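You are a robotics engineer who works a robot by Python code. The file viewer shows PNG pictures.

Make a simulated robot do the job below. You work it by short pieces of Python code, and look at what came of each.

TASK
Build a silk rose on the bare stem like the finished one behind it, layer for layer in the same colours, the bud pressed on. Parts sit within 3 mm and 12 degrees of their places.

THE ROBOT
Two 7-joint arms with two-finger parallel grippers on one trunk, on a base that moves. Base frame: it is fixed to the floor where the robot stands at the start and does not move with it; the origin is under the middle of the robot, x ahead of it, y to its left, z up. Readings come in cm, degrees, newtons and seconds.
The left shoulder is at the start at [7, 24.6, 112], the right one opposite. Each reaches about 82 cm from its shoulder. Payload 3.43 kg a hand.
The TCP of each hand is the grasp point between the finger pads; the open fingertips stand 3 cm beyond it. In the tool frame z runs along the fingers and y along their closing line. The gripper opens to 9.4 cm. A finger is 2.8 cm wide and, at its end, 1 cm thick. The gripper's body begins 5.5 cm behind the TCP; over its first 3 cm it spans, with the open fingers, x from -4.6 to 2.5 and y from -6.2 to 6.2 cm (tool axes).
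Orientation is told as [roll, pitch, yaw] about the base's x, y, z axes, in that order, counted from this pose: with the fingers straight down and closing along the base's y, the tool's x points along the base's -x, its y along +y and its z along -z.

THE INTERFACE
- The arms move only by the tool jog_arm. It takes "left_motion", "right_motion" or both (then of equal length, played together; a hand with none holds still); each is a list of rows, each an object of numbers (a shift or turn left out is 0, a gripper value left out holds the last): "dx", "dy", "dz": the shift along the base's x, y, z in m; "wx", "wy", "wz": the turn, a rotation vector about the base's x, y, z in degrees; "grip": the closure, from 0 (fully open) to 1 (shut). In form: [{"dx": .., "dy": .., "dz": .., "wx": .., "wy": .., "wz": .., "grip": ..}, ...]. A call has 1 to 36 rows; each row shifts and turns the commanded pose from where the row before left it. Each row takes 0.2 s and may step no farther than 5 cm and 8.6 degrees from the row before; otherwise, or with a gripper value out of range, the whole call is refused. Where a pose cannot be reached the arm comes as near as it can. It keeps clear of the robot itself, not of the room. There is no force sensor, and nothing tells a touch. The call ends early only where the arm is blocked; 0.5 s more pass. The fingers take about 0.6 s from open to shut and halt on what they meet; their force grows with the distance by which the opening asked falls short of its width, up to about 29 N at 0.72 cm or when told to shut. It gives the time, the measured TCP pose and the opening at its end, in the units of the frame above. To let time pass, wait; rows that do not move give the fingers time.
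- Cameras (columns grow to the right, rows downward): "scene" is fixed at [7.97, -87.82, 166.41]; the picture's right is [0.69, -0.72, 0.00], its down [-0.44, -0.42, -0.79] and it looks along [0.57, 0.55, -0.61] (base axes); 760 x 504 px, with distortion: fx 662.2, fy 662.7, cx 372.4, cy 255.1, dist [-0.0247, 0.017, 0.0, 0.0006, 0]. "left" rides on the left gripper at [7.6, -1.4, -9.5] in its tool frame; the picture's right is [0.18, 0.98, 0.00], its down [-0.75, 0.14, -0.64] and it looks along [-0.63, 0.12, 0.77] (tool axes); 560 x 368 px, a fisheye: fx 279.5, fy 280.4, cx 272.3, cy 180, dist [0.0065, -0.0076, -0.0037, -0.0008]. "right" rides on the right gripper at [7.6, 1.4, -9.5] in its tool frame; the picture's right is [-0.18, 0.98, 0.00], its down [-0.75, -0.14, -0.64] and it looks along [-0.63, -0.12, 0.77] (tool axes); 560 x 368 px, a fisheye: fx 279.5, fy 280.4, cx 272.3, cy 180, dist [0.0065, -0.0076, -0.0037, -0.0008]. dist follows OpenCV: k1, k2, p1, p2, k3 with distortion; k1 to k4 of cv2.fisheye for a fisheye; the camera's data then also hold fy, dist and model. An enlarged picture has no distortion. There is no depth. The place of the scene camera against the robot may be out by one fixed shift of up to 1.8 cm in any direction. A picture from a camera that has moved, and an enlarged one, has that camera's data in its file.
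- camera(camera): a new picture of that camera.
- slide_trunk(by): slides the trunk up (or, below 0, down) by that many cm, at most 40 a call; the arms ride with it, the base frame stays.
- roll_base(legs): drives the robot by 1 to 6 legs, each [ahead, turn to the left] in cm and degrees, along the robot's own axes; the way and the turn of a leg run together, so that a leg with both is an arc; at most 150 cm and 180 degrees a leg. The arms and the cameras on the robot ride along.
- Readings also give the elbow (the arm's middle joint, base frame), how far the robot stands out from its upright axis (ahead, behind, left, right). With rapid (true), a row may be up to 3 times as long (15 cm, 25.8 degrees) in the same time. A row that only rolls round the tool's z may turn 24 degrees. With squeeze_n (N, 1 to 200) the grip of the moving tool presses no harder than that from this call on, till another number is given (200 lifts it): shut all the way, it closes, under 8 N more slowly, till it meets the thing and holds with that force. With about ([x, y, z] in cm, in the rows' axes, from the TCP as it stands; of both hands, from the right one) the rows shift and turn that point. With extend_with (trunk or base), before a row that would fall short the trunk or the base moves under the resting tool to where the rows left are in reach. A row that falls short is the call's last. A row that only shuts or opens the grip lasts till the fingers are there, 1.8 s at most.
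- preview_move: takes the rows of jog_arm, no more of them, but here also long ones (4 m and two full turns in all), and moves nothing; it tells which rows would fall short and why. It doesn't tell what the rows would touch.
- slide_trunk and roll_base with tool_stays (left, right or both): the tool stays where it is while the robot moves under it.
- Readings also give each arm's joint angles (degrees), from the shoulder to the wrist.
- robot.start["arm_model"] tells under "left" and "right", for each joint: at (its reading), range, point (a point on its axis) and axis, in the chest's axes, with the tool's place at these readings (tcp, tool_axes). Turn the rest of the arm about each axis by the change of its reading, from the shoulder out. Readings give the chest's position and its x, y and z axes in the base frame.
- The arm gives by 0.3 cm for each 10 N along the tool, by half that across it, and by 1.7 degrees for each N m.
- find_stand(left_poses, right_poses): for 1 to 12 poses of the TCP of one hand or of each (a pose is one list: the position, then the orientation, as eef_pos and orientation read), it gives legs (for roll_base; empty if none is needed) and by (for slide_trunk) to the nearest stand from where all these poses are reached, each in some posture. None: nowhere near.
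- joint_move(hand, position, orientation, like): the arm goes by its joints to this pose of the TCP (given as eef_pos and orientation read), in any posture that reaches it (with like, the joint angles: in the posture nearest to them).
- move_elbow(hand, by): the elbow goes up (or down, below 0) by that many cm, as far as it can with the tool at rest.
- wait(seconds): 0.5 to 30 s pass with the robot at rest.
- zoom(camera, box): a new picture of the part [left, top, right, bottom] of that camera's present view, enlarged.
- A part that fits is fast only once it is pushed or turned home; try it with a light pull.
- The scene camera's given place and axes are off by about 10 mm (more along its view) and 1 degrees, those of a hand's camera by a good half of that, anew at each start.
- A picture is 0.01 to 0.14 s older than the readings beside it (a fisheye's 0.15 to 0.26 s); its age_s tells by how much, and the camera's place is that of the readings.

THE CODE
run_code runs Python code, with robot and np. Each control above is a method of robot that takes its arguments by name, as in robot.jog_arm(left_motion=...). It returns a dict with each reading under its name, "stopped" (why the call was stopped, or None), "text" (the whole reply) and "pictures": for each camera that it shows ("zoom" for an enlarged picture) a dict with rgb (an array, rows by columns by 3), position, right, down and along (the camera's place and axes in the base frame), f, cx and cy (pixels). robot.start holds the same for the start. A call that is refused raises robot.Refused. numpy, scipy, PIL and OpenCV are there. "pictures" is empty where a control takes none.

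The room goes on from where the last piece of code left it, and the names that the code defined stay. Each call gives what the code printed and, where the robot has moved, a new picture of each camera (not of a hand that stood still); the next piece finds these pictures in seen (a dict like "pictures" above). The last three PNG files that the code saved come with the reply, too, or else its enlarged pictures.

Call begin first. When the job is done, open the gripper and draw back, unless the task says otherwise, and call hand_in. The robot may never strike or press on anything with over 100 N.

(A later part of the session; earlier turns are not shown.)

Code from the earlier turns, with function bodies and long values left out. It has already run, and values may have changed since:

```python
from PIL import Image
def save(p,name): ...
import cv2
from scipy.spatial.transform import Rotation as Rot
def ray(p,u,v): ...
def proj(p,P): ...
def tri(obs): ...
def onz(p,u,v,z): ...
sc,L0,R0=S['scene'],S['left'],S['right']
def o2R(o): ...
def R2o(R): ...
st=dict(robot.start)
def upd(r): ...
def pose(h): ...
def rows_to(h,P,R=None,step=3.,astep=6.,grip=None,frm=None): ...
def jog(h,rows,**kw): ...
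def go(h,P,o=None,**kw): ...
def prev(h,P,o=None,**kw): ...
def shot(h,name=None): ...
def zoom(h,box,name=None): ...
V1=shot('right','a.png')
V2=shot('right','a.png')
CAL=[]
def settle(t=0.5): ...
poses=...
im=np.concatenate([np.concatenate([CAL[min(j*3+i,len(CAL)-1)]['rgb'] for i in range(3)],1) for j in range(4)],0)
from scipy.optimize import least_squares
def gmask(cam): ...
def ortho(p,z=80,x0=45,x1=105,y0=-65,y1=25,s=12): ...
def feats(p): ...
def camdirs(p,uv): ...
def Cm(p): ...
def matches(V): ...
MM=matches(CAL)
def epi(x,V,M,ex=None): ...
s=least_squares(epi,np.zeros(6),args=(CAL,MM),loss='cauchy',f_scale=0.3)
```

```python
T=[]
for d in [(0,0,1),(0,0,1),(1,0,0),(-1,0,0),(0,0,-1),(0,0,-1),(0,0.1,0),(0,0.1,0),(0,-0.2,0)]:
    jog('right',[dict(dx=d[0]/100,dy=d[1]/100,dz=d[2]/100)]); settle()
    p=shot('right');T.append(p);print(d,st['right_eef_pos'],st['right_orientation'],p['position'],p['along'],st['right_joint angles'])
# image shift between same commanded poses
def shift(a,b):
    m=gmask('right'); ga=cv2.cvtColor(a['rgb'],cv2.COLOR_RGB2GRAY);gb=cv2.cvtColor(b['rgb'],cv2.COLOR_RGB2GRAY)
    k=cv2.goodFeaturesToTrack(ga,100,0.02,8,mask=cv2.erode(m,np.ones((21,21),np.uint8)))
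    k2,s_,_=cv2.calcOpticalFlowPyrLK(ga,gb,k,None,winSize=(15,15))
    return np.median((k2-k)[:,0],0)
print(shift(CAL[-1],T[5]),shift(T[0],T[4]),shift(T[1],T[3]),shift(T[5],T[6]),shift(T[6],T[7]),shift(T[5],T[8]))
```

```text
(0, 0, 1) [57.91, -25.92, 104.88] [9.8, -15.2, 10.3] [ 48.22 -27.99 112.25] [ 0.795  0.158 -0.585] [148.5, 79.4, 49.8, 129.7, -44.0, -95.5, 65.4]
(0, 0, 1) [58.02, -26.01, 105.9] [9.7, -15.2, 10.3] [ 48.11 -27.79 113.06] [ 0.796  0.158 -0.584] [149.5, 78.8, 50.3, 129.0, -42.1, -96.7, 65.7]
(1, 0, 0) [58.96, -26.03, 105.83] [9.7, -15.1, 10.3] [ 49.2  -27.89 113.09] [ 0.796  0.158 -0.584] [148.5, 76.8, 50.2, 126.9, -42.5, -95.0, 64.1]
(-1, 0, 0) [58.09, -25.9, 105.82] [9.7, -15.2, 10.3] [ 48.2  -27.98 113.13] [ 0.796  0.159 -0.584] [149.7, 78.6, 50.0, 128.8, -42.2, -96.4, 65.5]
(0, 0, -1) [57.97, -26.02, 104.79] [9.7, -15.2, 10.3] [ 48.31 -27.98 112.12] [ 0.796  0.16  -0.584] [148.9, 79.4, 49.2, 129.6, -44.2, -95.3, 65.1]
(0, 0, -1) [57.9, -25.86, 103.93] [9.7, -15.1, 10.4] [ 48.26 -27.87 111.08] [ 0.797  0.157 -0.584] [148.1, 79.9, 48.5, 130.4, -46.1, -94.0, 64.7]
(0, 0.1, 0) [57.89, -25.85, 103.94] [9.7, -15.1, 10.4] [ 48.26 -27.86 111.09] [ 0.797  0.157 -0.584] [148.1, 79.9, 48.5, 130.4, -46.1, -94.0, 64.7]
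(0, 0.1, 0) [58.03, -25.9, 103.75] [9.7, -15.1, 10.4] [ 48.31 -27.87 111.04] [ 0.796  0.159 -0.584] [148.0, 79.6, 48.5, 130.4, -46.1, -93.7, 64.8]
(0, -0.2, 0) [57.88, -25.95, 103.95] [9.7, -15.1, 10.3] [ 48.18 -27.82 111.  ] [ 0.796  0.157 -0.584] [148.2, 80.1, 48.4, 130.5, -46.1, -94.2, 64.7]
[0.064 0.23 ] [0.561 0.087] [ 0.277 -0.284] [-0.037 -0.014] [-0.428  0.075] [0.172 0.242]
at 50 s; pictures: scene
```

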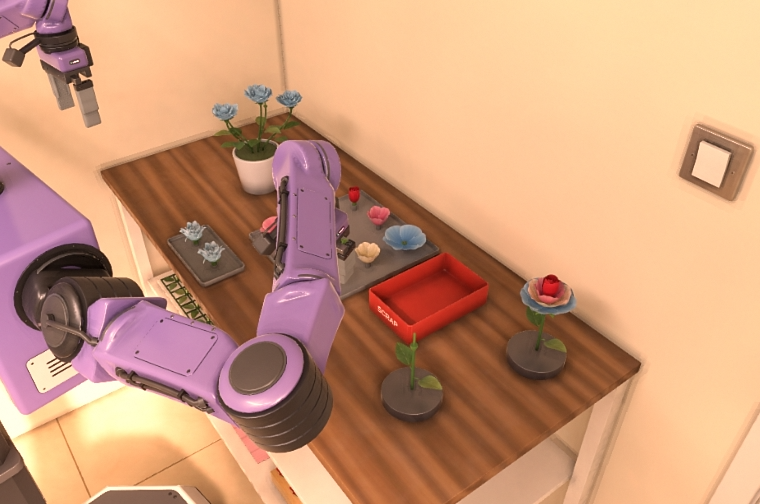

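```python
# nominal mount in tool frame (mean over pictures)
def mount(V):
    t=np.mean([p['tcp'][1].T@(p['position']-p['tcp'][0]) for p in V],0)
    R=Rot.from_matrix([p['tcp'][1].T@Cm(p) for p in V]).mean().as_matrix();return t,R
tN,RN=mount(CAL+T+[V1,V2]);print(tN,RN)
NOM={'right':(np.array([7.6,1.4,-9.5]),RN)}
def fused(p):
    t,R=NOM[p['cam']];P,Rt=p['tcp']
    pos=0.5*(p['position']+P+Rt@t);C=Rot.from_matrix([Cm(p),Rt@R]).mean().as_matrix();return pos,C
def fitcal(V,M):
    FP=[fused(p) for p in V];n=len(V)
    def res(x):
        dR=Rot.from_rotvec(x[3:6],degrees=True).as_matrix();e=x[6:].reshape(n,6)
        O=[FP[i][0]+FP[i][1]@x[:3]+e[i,:3] for i in range(n)]
        C=[Rot.from_rotvec(e[i,3:],degrees=True).as_matrix()@FP[i][1]@dR for i in range(n)]
        out=[]
        for i,j,a,b in M:
            da=a@C[i].T;db=b@C[j].T;t=O[j]-O[i];t=t/np.linalg.norm(t)
            na=np.cross(t,da);nb=np.cross(t,db)
            r=280*np.sum(na*db,1)/np.sqrt((na**2).sum(1)+(nb**2).sum(1))/0.3
            out.append(np.sign(r)*np.sqrt(np.log1p(r*r))*0.7)
        out.append((e/np.array([.06,.06,.06,.07,.07,.07])).ravel())
        return np.concatenate(out)
    x0=np.zeros(6+6*n);x0[:6]=s.x
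    q=least_squares(res,x0)
    print(q.x[:6],np.sqrt(np.diag(np.linalg.inv(q.jac.T@q.jac)))[:6],np.median(abs(q.fun[:-6*n])),q.x[6:].reshape(n,6).std(0))
    return q.x[:6]
XC={'right':fitcal(CAL,MM)}
```

```text
[ 7.677  1.456 -9.514] [[-0.185 -0.754 -0.631]
 [ 0.983 -0.142 -0.118]
 [-0.    -0.642  0.767]]
[-0.272 -0.189  0.506  0.917  0.358  0.096] [0.057 0.097 0.085 0.07  0.093 0.093] 0.48385122723383606 [0.03  0.018 0.02  0.038 0.035 0.03 ]
at 50 s; pictures: none, as the robot has not moved
```

```python
np.set_printoptions(precision=2)
def cal(p):
    if p['cam'] not in XC: return p
    x=XC[p['cam']];t,R=NOM[p['cam']];P,Rt=p['tcp'];C=Rt@R
    pos=0.5*(p['position']+P+Rt@t)+C@x[:3]
    W=C@Rot.from_rotvec(x[3:6],degrees=True).as_matrix()@C.T
    M=W@Cm(p);q=dict(p);q.update(position=pos,right=M[:,0],down=M[:,1],along=M[:,2],raw=p);return q
def look(h,P,half,name=None,base=None):
    """zoom round world point P, half = half width in source px"""
    b=base or cal(shot(h)); u,v=proj(b,P); W,H=(760,504) if h=='scene' else (560,368)
    hv=half*(504/760 if h=='scene' else 1)
    box=[max(0,u-half),max(0,v-hv),min(W,u+half),min(H,v+hv)]
    return cal(zoom(h,box,name))
CMD={}
def setcmd(h,P=None,R=None):
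    p,r=pose(h);CMD[h]=(p if P is None else np.array(P,float),r if R is None else R)
setcmd('right',[57.97,-25.93,103.83],o2R([9.7,-15.1,10.3]));setcmd('left')
def mv(h,P=None,o=None,d=None,wait=0.5,quiet=False,step=3.,astep=6.,grip=None,check=True,**kw):
    p0,R0_=CMD[h]
    P=p0+np.array(d,float) if d is not None else (p0 if P is None else np.array(P,float))
    R=R0_ if o is None else (o if np.ndim(o)==2 else o2R(o))
    rows=rows_to(h,P,R,step=step,astep=astep,grip=grip,frm=(p0,R0_))
    if check:
        t=robot.preview_move(**{h+'_motion':rows[:36]})['text']
        if 'every row is in reach' not in t: print('NOT MOVED',t); raise RuntimeError('unreachable')
    r=jog(h,rows,**kw);CMD[h]=(P,R)
    if wait: settle(wait)
    e=pose(h)[0]-P;ea=Rot.from_matrix(pose(h)[1]@R.T).as_rotvec(degrees=True)
    if not quiet: print(h,'cmd',P,R2o(R),'err',e,ea,'gap',st[h+'_finger_gap'])
    if r.get('stopped'): setcmd(h); raise RuntimeError('stopped')
    return r
MOD=np.array([84,-51.5,97.])
mv('right',[68,-42,106],[0,-20,-20])
M1=look('right',MOD,45,'a.png');print({k:v for k,v in M1.items() if k in('position','along','f','cx','cy')},M1['rgb'].shape)
```

```text
right cmd [ 68. -42. 106.] [ -0. -20. -20.] err [-0.01 -0.07  0.01] [ 0.07  0.19 -0.1 ] gap 9.41
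{'position': array([ 58.89, -37.62, 111.98]), 'along': array([ 0.76, -0.39, -0.52]), 'f': 1694.2, 'cx': 313.3, 'cy': 157.8} (560, 560, 3)
at 53 s; pictures: scene, right, a.png
```

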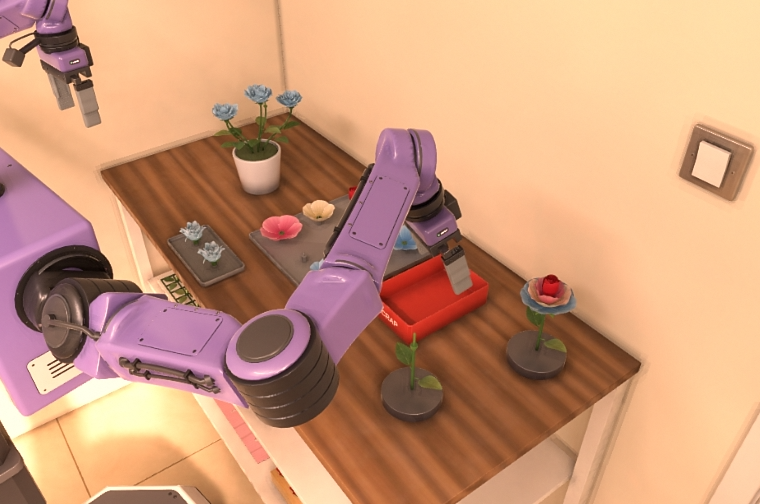

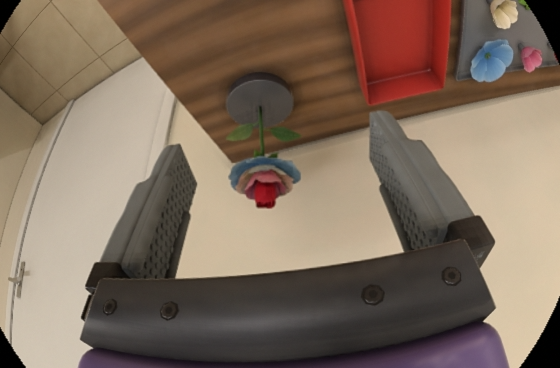

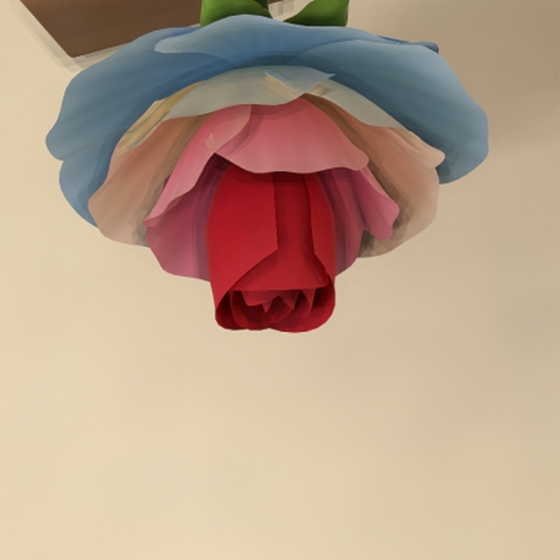

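```python
M1b=look('right',MOD+[0,0,-1],55)
mv('right',[74,-32,106],[0,-40,-55])
mv('right',[76,-35,97],[0,-50,-60])
M2=look('right',MOD+[0,0,-1],55,'a.png')
Image.fromarray(M2['rgb'][::-1,::-1]).resize((1120,1120),Image.LANCZOS).save('a.png')
```

```text
right cmd [ 74. -32. 106.] [  0. -40. -55.] err [-0.18 -0.04 -0.01] [ 0.21 -0.13 -0.11] gap 9.41
right cmd [ 76. -35.  97.] [ -0. -50. -60.] err [-0.09 -0.09 -0.07] [0.17 0.1  0.1 ] gap 9.41
at 57 s; pictures: scene, right, a.png
```

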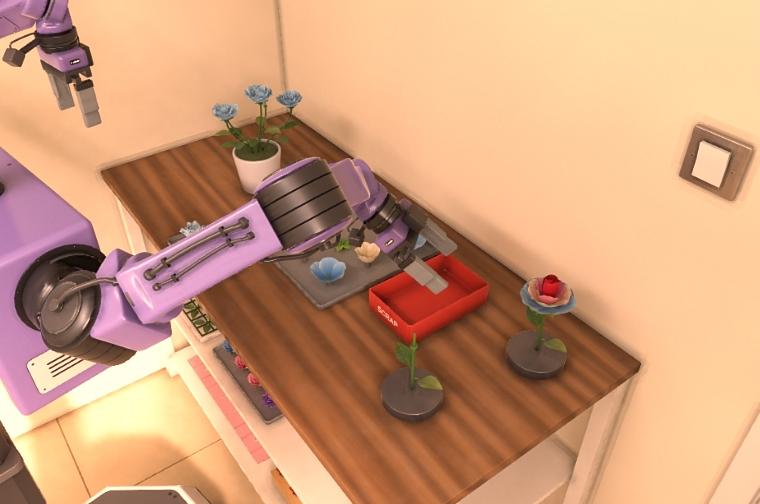

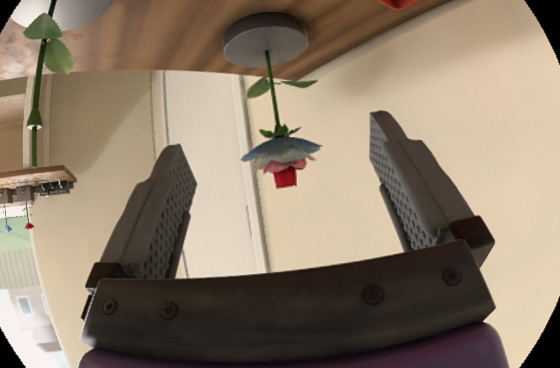

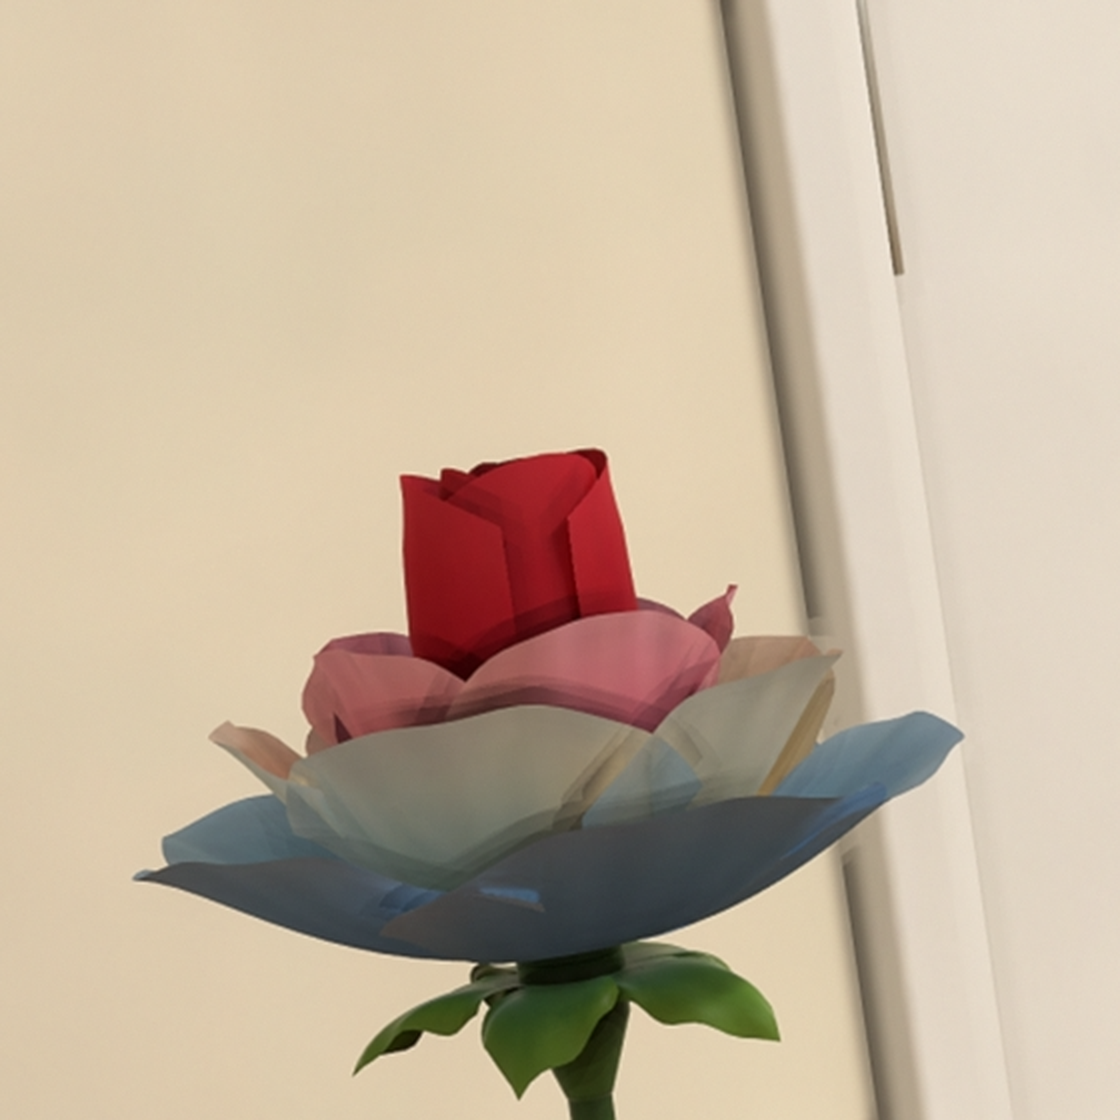

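```python
print(st['right_elbow'],st['right_joint angles'],st['chest position'])
from PIL import ImageDraw
def rect(p,P0,hw=5,hh=None,name=None,plane='v',S=1000,g=1.0,marks=(),gain=1.0):
    P0=np.array(P0,float);hh=hh or hw;s=S/(2*hw)
    if plane=='v':
        d=P0-p['position'];d[2]=0;d/=np.linalg.norm(d);e1=np.array([d[1],-d[0],0]);e2=np.array([0,0,-1.])
    else: e1=np.array([0,-1.,0]);e2=np.array([-1.,0,0])
    a=(np.arange(S)-S/2)/s;H=int(2*hh*s);b=(np.arange(H)-H/2)/s
    P=P0+a[None,:,None]*e1+b[:,None,None]*e2
    uv=proj(p,P.reshape(-1,3)).reshape(H,S,2).astype('float32')
    arr=cv2.remap(p['rgb'],uv[...,0],uv[...,1],cv2.INTER_CUBIC)
    arr=(255*(arr/255.)**(1/gain)).astype('uint8')
    im=Image.fromarray(arr);D=ImageDraw.Draw(im,'RGBA')
    if g:
      for k in np.arange(-20,21)*g:
        x=S/2+k*s;D.line([x,0,x,H],fill=(255,255,255,110 if k==0 else 45));D.text((x+2,2),'%.1f'%(k if plane=='v' else P0[1]-k),fill=(255,255,0))
        y=H/2+k*s;D.line([0,y,S,y],fill=(255,255,255,110 if k==0 else 45));D.text((2,y+1),'%.1f'%(P0[2]-k if plane=='v' else P0[0]-k),fill=(255,255,0))
    n=np.cross(e1,e2)
    for m in marks:
        o=p['position'];dd=np.array(m)-o;Q=o+dd*((P0-o)@n)/(dd@n);x=S/2+(Q-P0)@e1*s;y=H/2+(Q-P0)@e2*s
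        D.ellipse([x-3,y-3,x+3,y+3],outline=(0,255,255),fill=(255,0,255))
    if name: im.save(name)
    def back(x,y): return P0+(x-S/2)/s*e1+(y-H/2)/s*e2
    im.back=back;im.obs=lambda x,y:(p,*proj(p,back(x,y)))
    return im
print(tri([(M1,275,305),(M2,559-505/2,559-465/2)]))
MOD=tri([(M1,275,305),(M2,559-505/2,559-465/2)])[0]
rect(M2,[MOD[0],MOD[1],96],5,name='a.png')
```

```text
[45.02, -39.83, 125.11] [128.0, 35.2, 35.3, 99.7, -82.6, -93.2, 148.6] [16.89, -0.01, 111.95]
(array([ 84.86, -52.15,  97.08]), [0.005851079799103058, 0.0058510797990884095])
at 57 s; pictures: a.png
```

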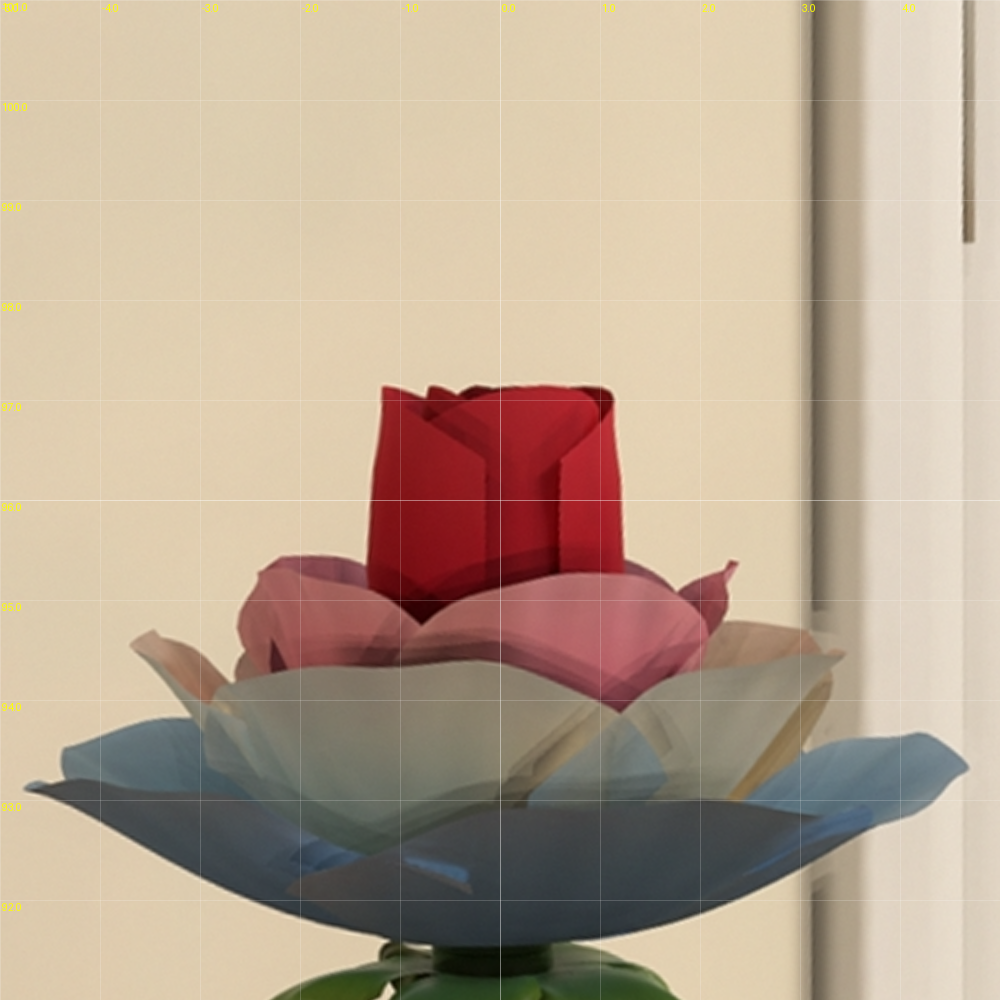

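```python
M3=look('right',[MOD[0],MOD[1],92],55)
rect(M3,[MOD[0],MOD[1],92],3,name='a.png',g=0.5,gain=1.5)
ST=np.array([62.9,-42.0,93.])
mv('right',[72,-31,99],[0,-45,-100])
S1=look('right',ST,40)
rect(S1,ST,3,name='b.png',g=0.5,gain=1.3)
```

```text
right cmd [ 72. -31.  99.] [   0.  -45. -100.] err [0.12 0.01 0.12] [0.04 0.21 0.09] gap 9.41
at 59 s; pictures: scene, right, a.png, b.png
```

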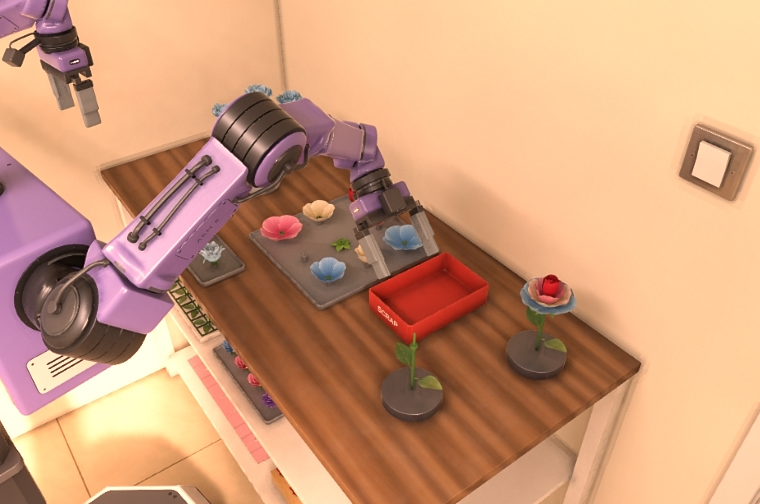

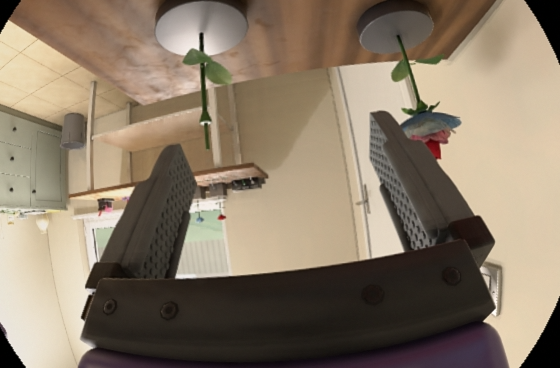

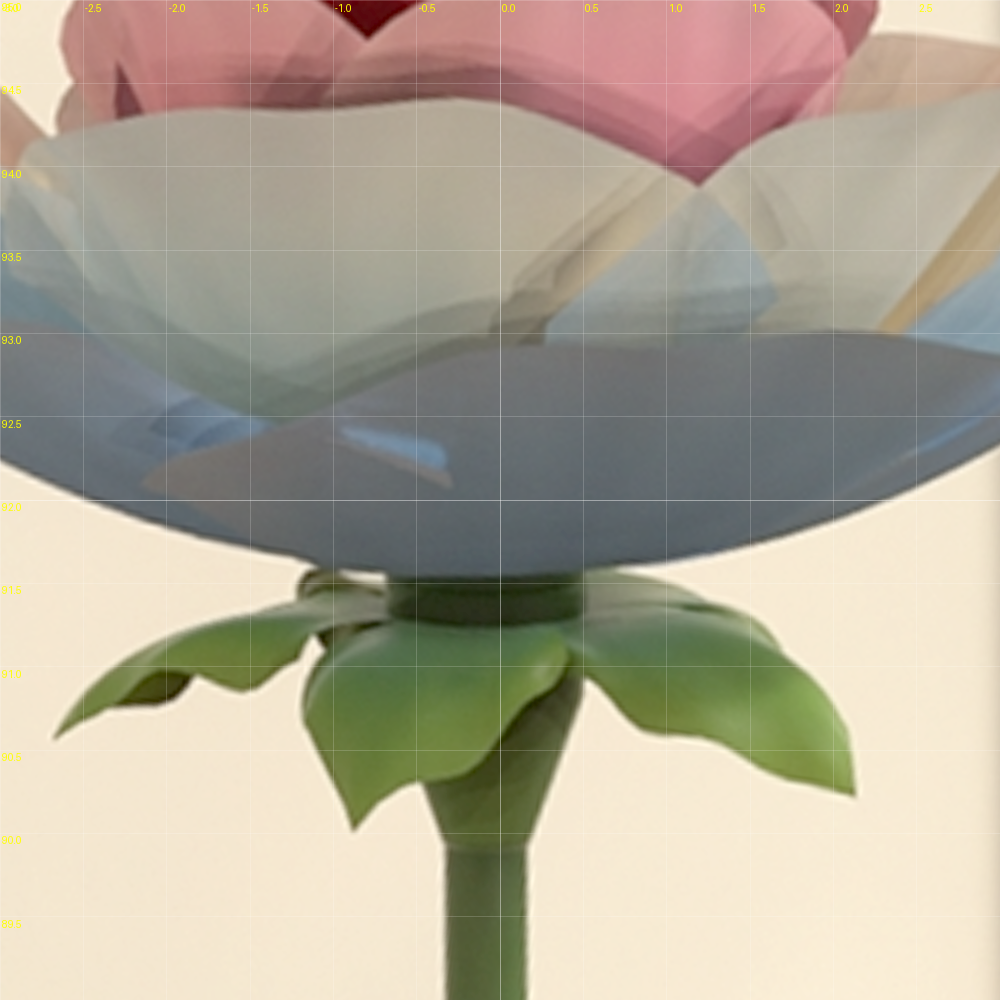

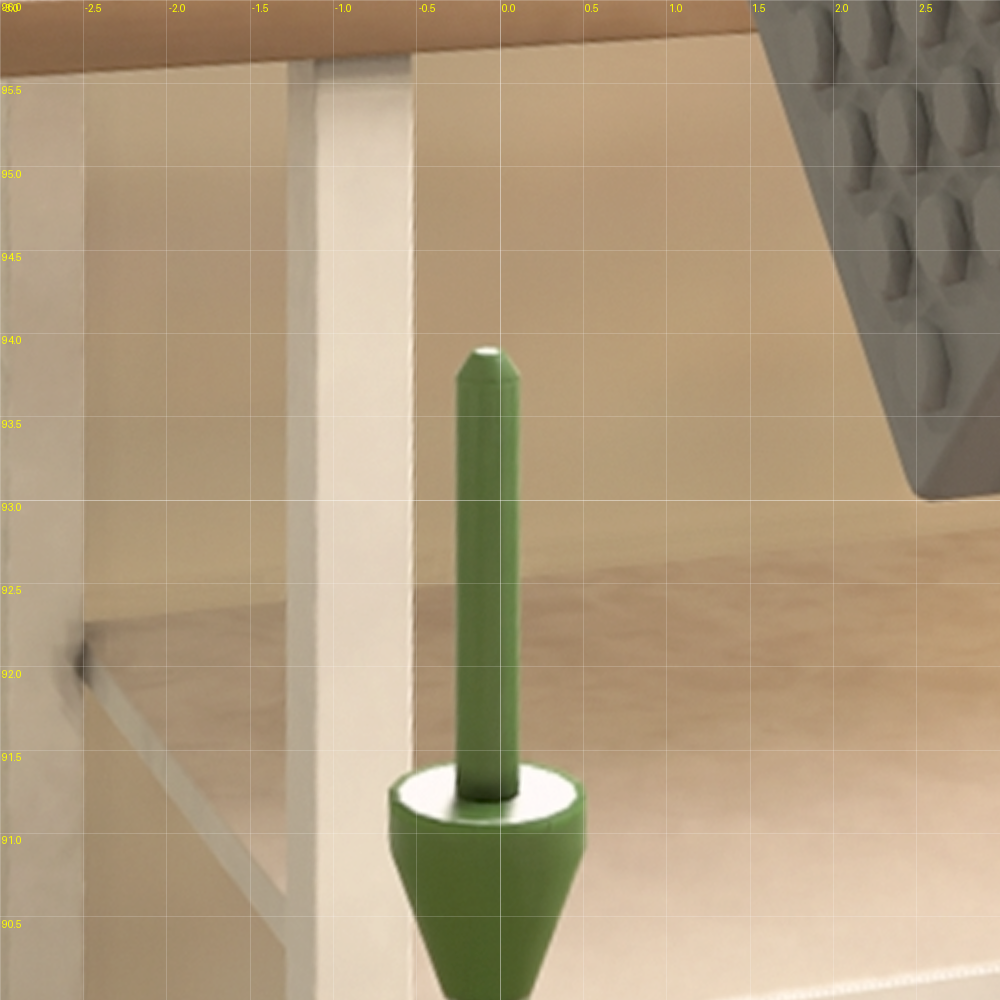

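```python
TIP=np.array([62.97,-42.0,93.9])
PV=[]
mv('right',[68,-35,104],[0,-15,-100])
for P,o in [([63,-42,100],[0,0,-100]),([63,-42,100],[0,0,-50]),([63,-42,100],[0,0,0]),([63,-42,100],[0,0,50]),([63,-42,100],[0,0,100]),([63,-42,100],[0,0,140]),([63,-42,106],[0,0,70]),([58,-42,101],[0,-30,0])]:
    try: mv('right',P,o)
    except RuntimeError: continue
    PV.append(look('right',TIP,40))
def mont(ims,name,cols=3):
    w,h=ims[0].size;rows=(len(ims)+cols-1)//cols;M=Image.new('RGB',(w*cols,h*rows))
    for i,im in enumerate(ims): M.paste(im,((i%cols)*w,(i//cols)*h))
    M.save(name)
PI=[rect(p,TIP,1,plane='h',S=400,g=0.2,gain=1.3) for p in PV];mont(PI,'a.png',4)
```

```text
right cmd [ 68. -35. 104.] [   0.  -15. -100.] err [-0.01  0.06  0.17] [-0.  -0.   0.1] gap 9.41
right cmd [ 63. -42. 100.] [   0.    0. -100.] err [-0.04 -0.02 -0.05] [ 0.3  -0.05  0.2 ] gap 9.41
right cmd [ 63. -42. 100.] [  0.   0. -50.] err [ 0.13 -0.08 -0.04] [ 0.35 -0.1   0.1 ] gap 9.41
right cmd [ 63. -42. 100.] [0. 0. 0.] err [-0.02 -0.16 -0.02] [0.2 0.1 0.1] gap 9.41
right cmd [ 63. -42. 100.] [ 0.  0. 50.] err [ 0.   -0.13 -0.05] [ 0.26  0.31 -0.1 ] gap 9.41
right cmd [ 63. -42. 100.] [  0.   0. 100.] err [-0.04 -0.15  0.04] [ 0.2   0.03 -0.1 ] gap 9.41
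right cmd [ 63. -42. 100.] [  0.   0. 140.] err [-0.23 -0.12  0.06] [-0.06 -0.08 -0.1 ] gap 9.41
right cmd [ 63. -42. 106.] [ 0.  0. 70.] err [-0.01 -0.13 -0.08] [-0.16 -0.15  0.  ] gap 9.41
right cmd [ 58. -42. 101.] [  0. -30.   0.] err [-0.03  0.06  0.11] [ 0.  -0.1  0.4] gap 9.41
at 83 s; pictures: scene, right, a.png
```

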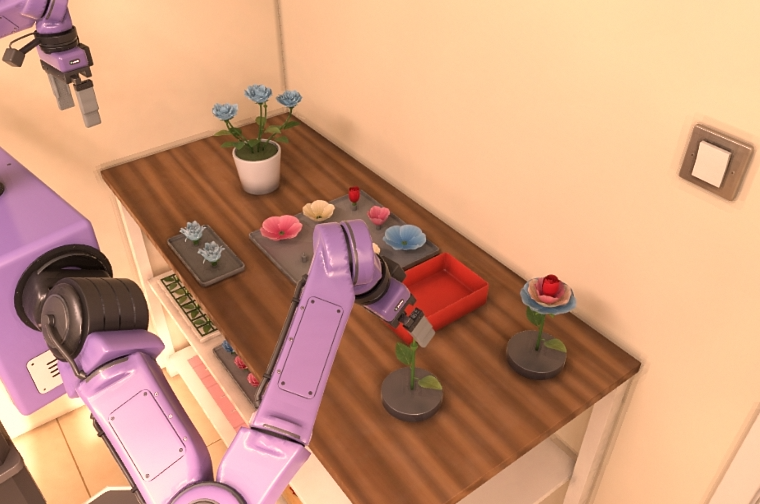

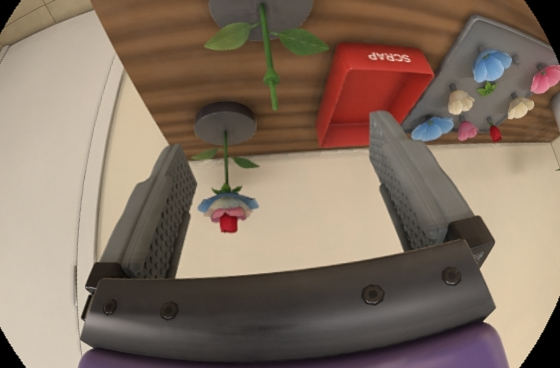

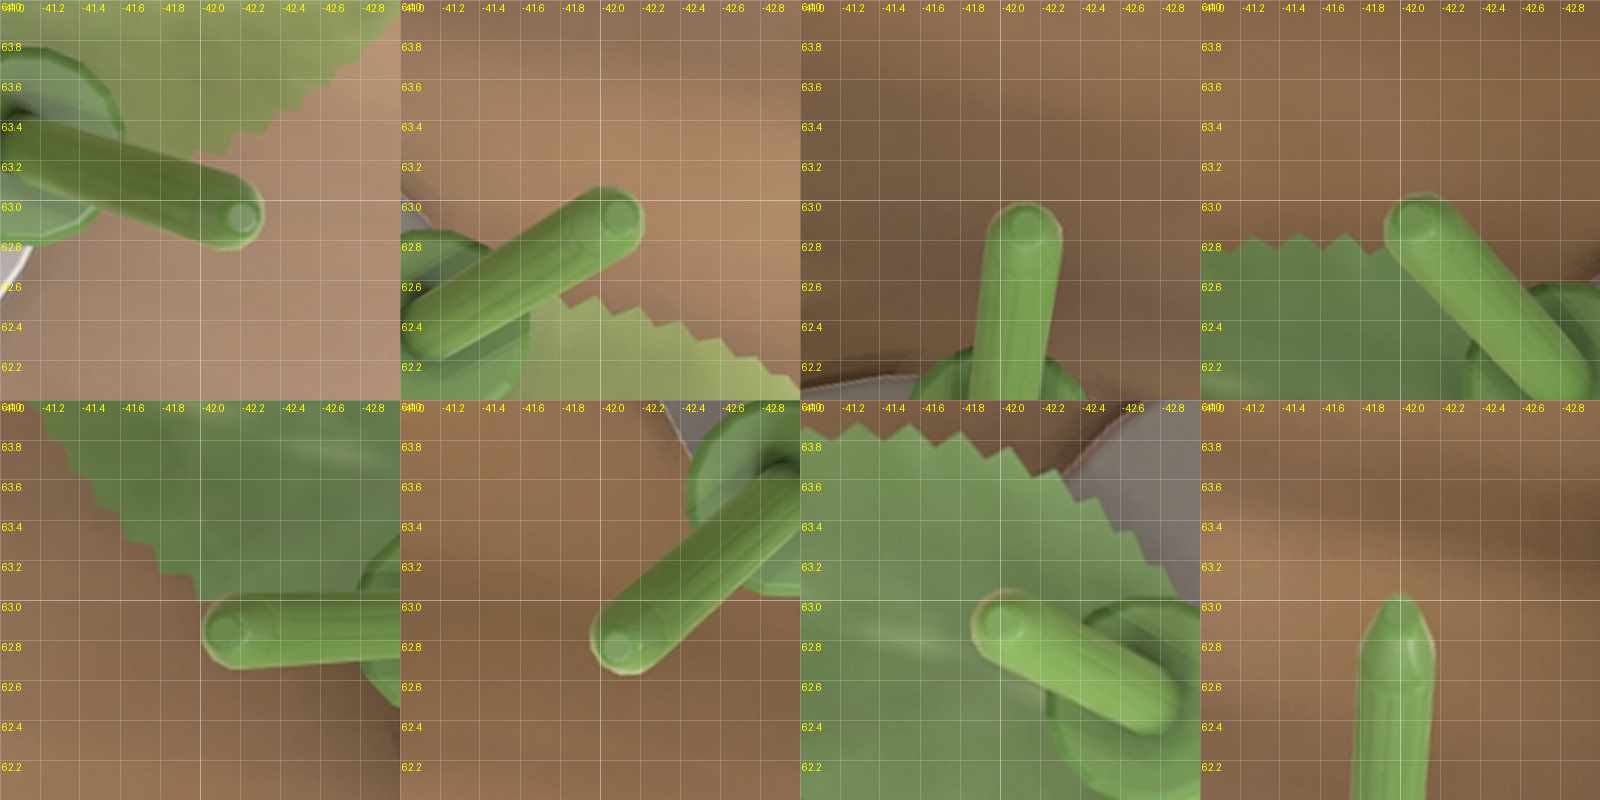

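```python
pts=[(241,217),(220,215),(226,222),(215,215),(226,232),(217,247),(201,221),(201,212)]
TIP,res=tri([PI[i].obs(*pts[i]) for i in range(8)]+[rect(S1,ST,3).obs(487,351)]);print(TIP,np.array(res))
print(st['right_elbow'],st['right_joint angles'])
mv('right',[62,-42,108],[0,0,0])
print(st['right_elbow'],st['right_joint angles'])
mv('right',[77,-47,107],[0,0,-10])
print(st['right_elbow'],st['right_joint angles'])
M4=look('right',[MOD[0],MOD[1],94],58)
mont([rect(M4,[MOD[0],MOD[1],z],5,plane='h',S=700,gain=1.2) for z in (93.4,94.55,95.35,90.5)],'a.png',2)
```

```text
[ 62.86 -42.1   93.94] [0.09 0.03 0.03 0.02 0.07 0.1  0.08 0.09 0.1 ]
[20.1, -52.24, 102.56] [147.9, 115.1, 52.7, 132.8, -71.4, -108.4, 56.1]
right cmd [ 62. -42. 108.] [0. 0. 0.] err [ 0.13 -0.08  0.06] [ 0.1 -0.2  0.4] gap 9.41
[31.04, -51.93, 119.17] [145.2, 75.1, 51.4, 100.6, -28.8, -128.4, 68.4]
right cmd [ 77. -47. 107.] [  0.   0. -10.] err [ 0.06 -0.23 -0.06] [ 0.2  -0.03  0.3 ] gap 9.41
[44.0, -43.52, 121.71] [120.2, 45.0, 55.5, 48.2, -27.1, -116.9, 46.8]
at 87 s; pictures: scene, right, a.png
```

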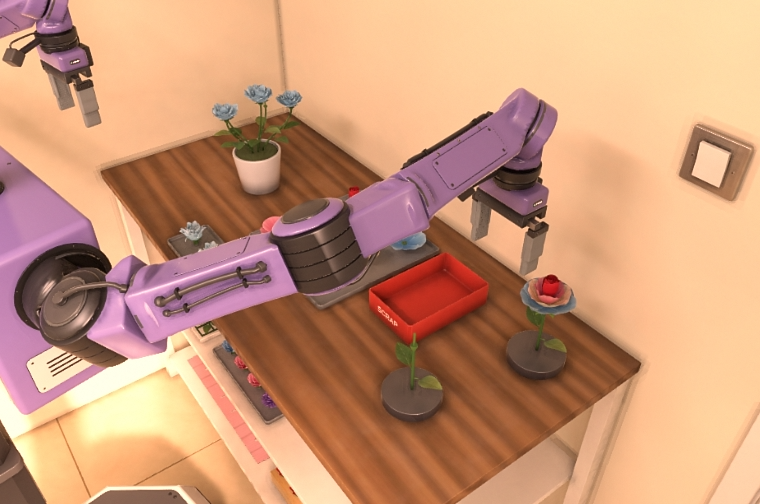

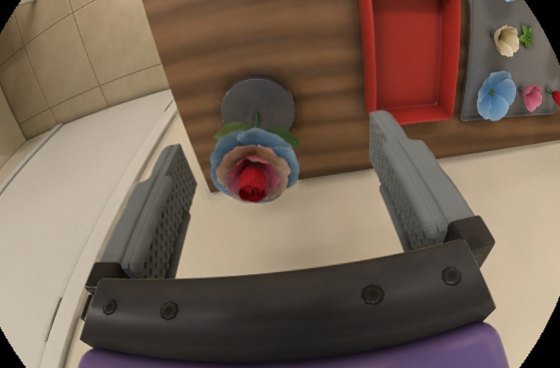

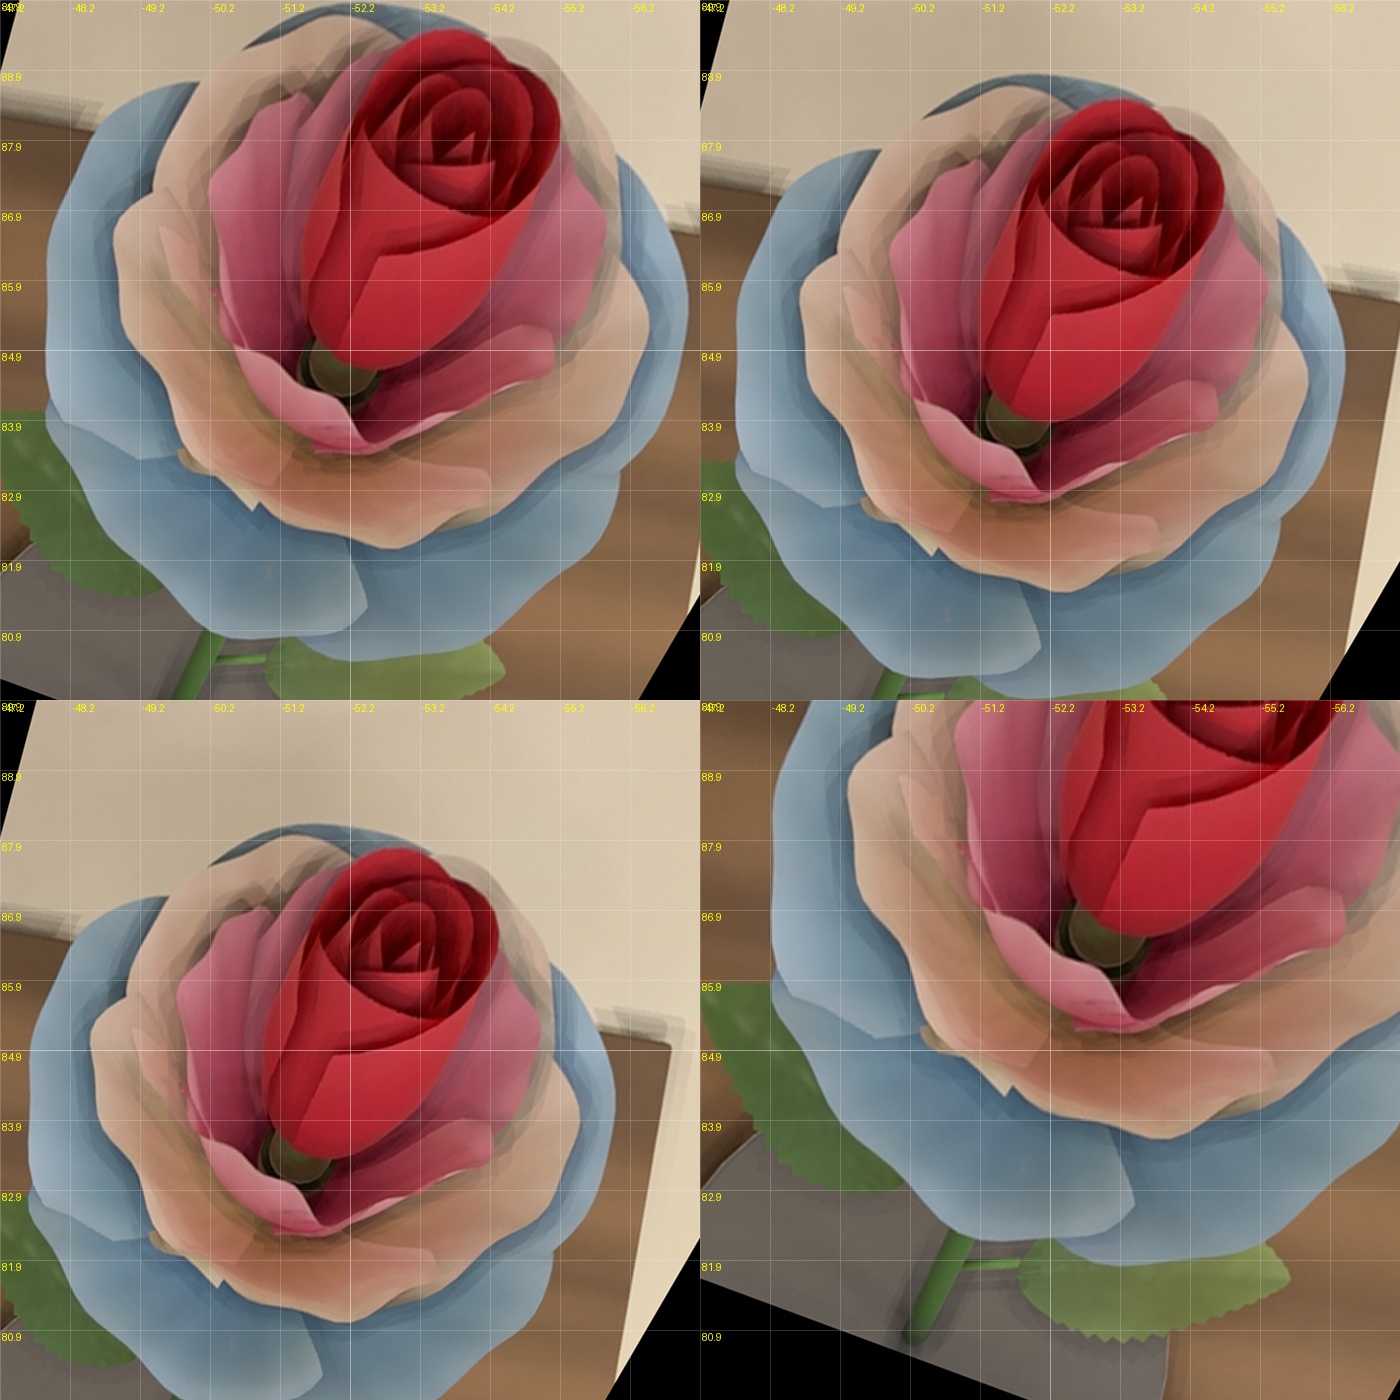

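```python
C_=[cal(p) for p in CAL]
print(tri([(C_[10],532,201),(C_[2],544,240),(C_[5],537,313),(C_[6],542,208)]))
print(tri([(C_[10],511,236),(C_[2],519,250),(C_[5],503,307)]))
for uv in [(226,110),(258,93),(289,98)]: print(onz(sc,*uv,98))
mv('right',[58,-36,112],[0,0,-10])
r=upd(robot.roll_base(legs=[[0,50]])); print(r['text']); setcmd('right');setcmd('left')
```

```text
(array([ 72.15,   2.42, 107.15]), [6.4425067631365485, 4.306184587988081, 1.7603700859692577, 2.3349130092663652])
(array([ 88.74,  20.71, 103.34]), [4.8653987473334945, 2.850726563142583, 2.042598118180688])
[88.91 38.99 98.  ]
[100.34  41.26  98.  ]
[103.78  33.34  98.  ]
right cmd [ 58. -36. 112.] [  0.   0. -10.] err [ 0.06 -0.05  0.01] [ 0.3  -0.05  0.3 ] gap 9.41
time: 92.5
left_eef_pos: [14.61, 43.76, 113.94]
left_orientation: [0.1, 0.2, 50.3]
left_finger_gap: 9.4
left_joint angles: [170.3, 76.6, 47.3, 127.6, -0.4, -140.8, 105.3]
left_elbow: [-16.64, 41.75, 120.57]
right_eef_pos: [70.92, 8.34, 111.93]
right_orientation: [0.3, 0.1, 40.2]
right_finger_gap: 9.41
right_joint angles: [155.5, 73.2, 49.0, 110.3, -17.0, -133.8, 93.2]
right_elbow: [64.92, -22.97, 120.79]
trunk travel left (down, up): [-70.0, 14.0]
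robot x, y, heading: [17.02, 0.12, 50.0]
stands out: [46.1, 27.2, 59.6, 59.0]
chest position: [16.97, -0.04, 112.07]
chest axes: [[0.6423, 0.7665, -0.0001], [-0.7665, 0.6423, 0.0004], [0.0004, -0.0002, 1.0]]
at 93 s; pictures: scene, right, left
```

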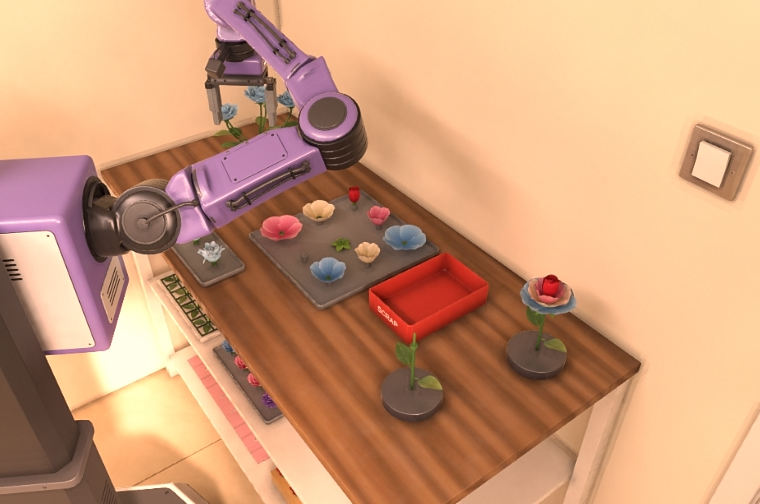

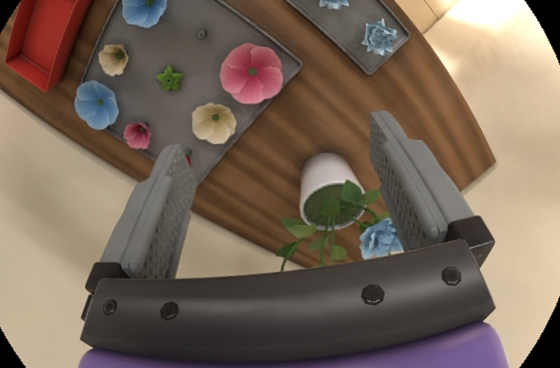

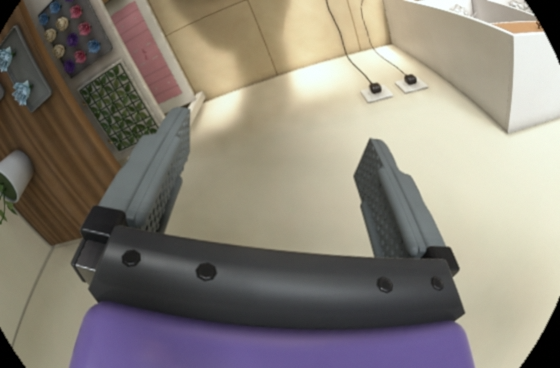

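```python
CX=np.array([83.6,-3.5,79.8])
TV=[];TZ=[]
mv('right',[76,-3,108],[0,0,10])
for P,o in [([83,-4,95],[0,0,0]),([84,-4,94],[0,0,60]),([84,-4,94],[0,0,-60]),([90,-4,96],[0,0,-10])]:
    mv('right',P,o); b=cal(shot('right'));TV.append(b);TZ.append(look('right',CX,45,base=b))
print(st['right_elbow'])
mont([rect(p,CX,3.5,plane='h',S=700,g=0.5,gain=1.2) for p in TZ],'a.png',2)
mont([Image.fromarray(p['rgb']) for p in TV],'b.png',2)
```

```text
right cmd [ 76.  -3. 108.] [ 0.  0. 10.] err [-0.01  0.07 -0.08] [-0.12  0.08 -0.1 ] gap 9.41
right cmd [83. -4. 95.] [0. 0. 0.] err [ 0.22 -0.1   0.02] [-0.2 -0.3  0.1] gap 9.41
right cmd [84. -4. 94.] [ 0.  0. 60.] err [-0.03 -0.06 -0.05] [-0.22  0.01  0.2 ] gap 9.41
right cmd [84. -4. 94.] [  0.   0. -60.] err [-0.06 -0.08  0.09] [-0.09 -0.05  0.1 ] gap 9.41
right cmd [90. -4. 96.] [  0.   0. -10.] err [ 0.1  -0.07 -0.12] [0.03 0.2  0.1 ] gap 9.41
[64.86, -26.0, 113.43]
at 108 s; pictures: scene, right, a.png, b.png
```

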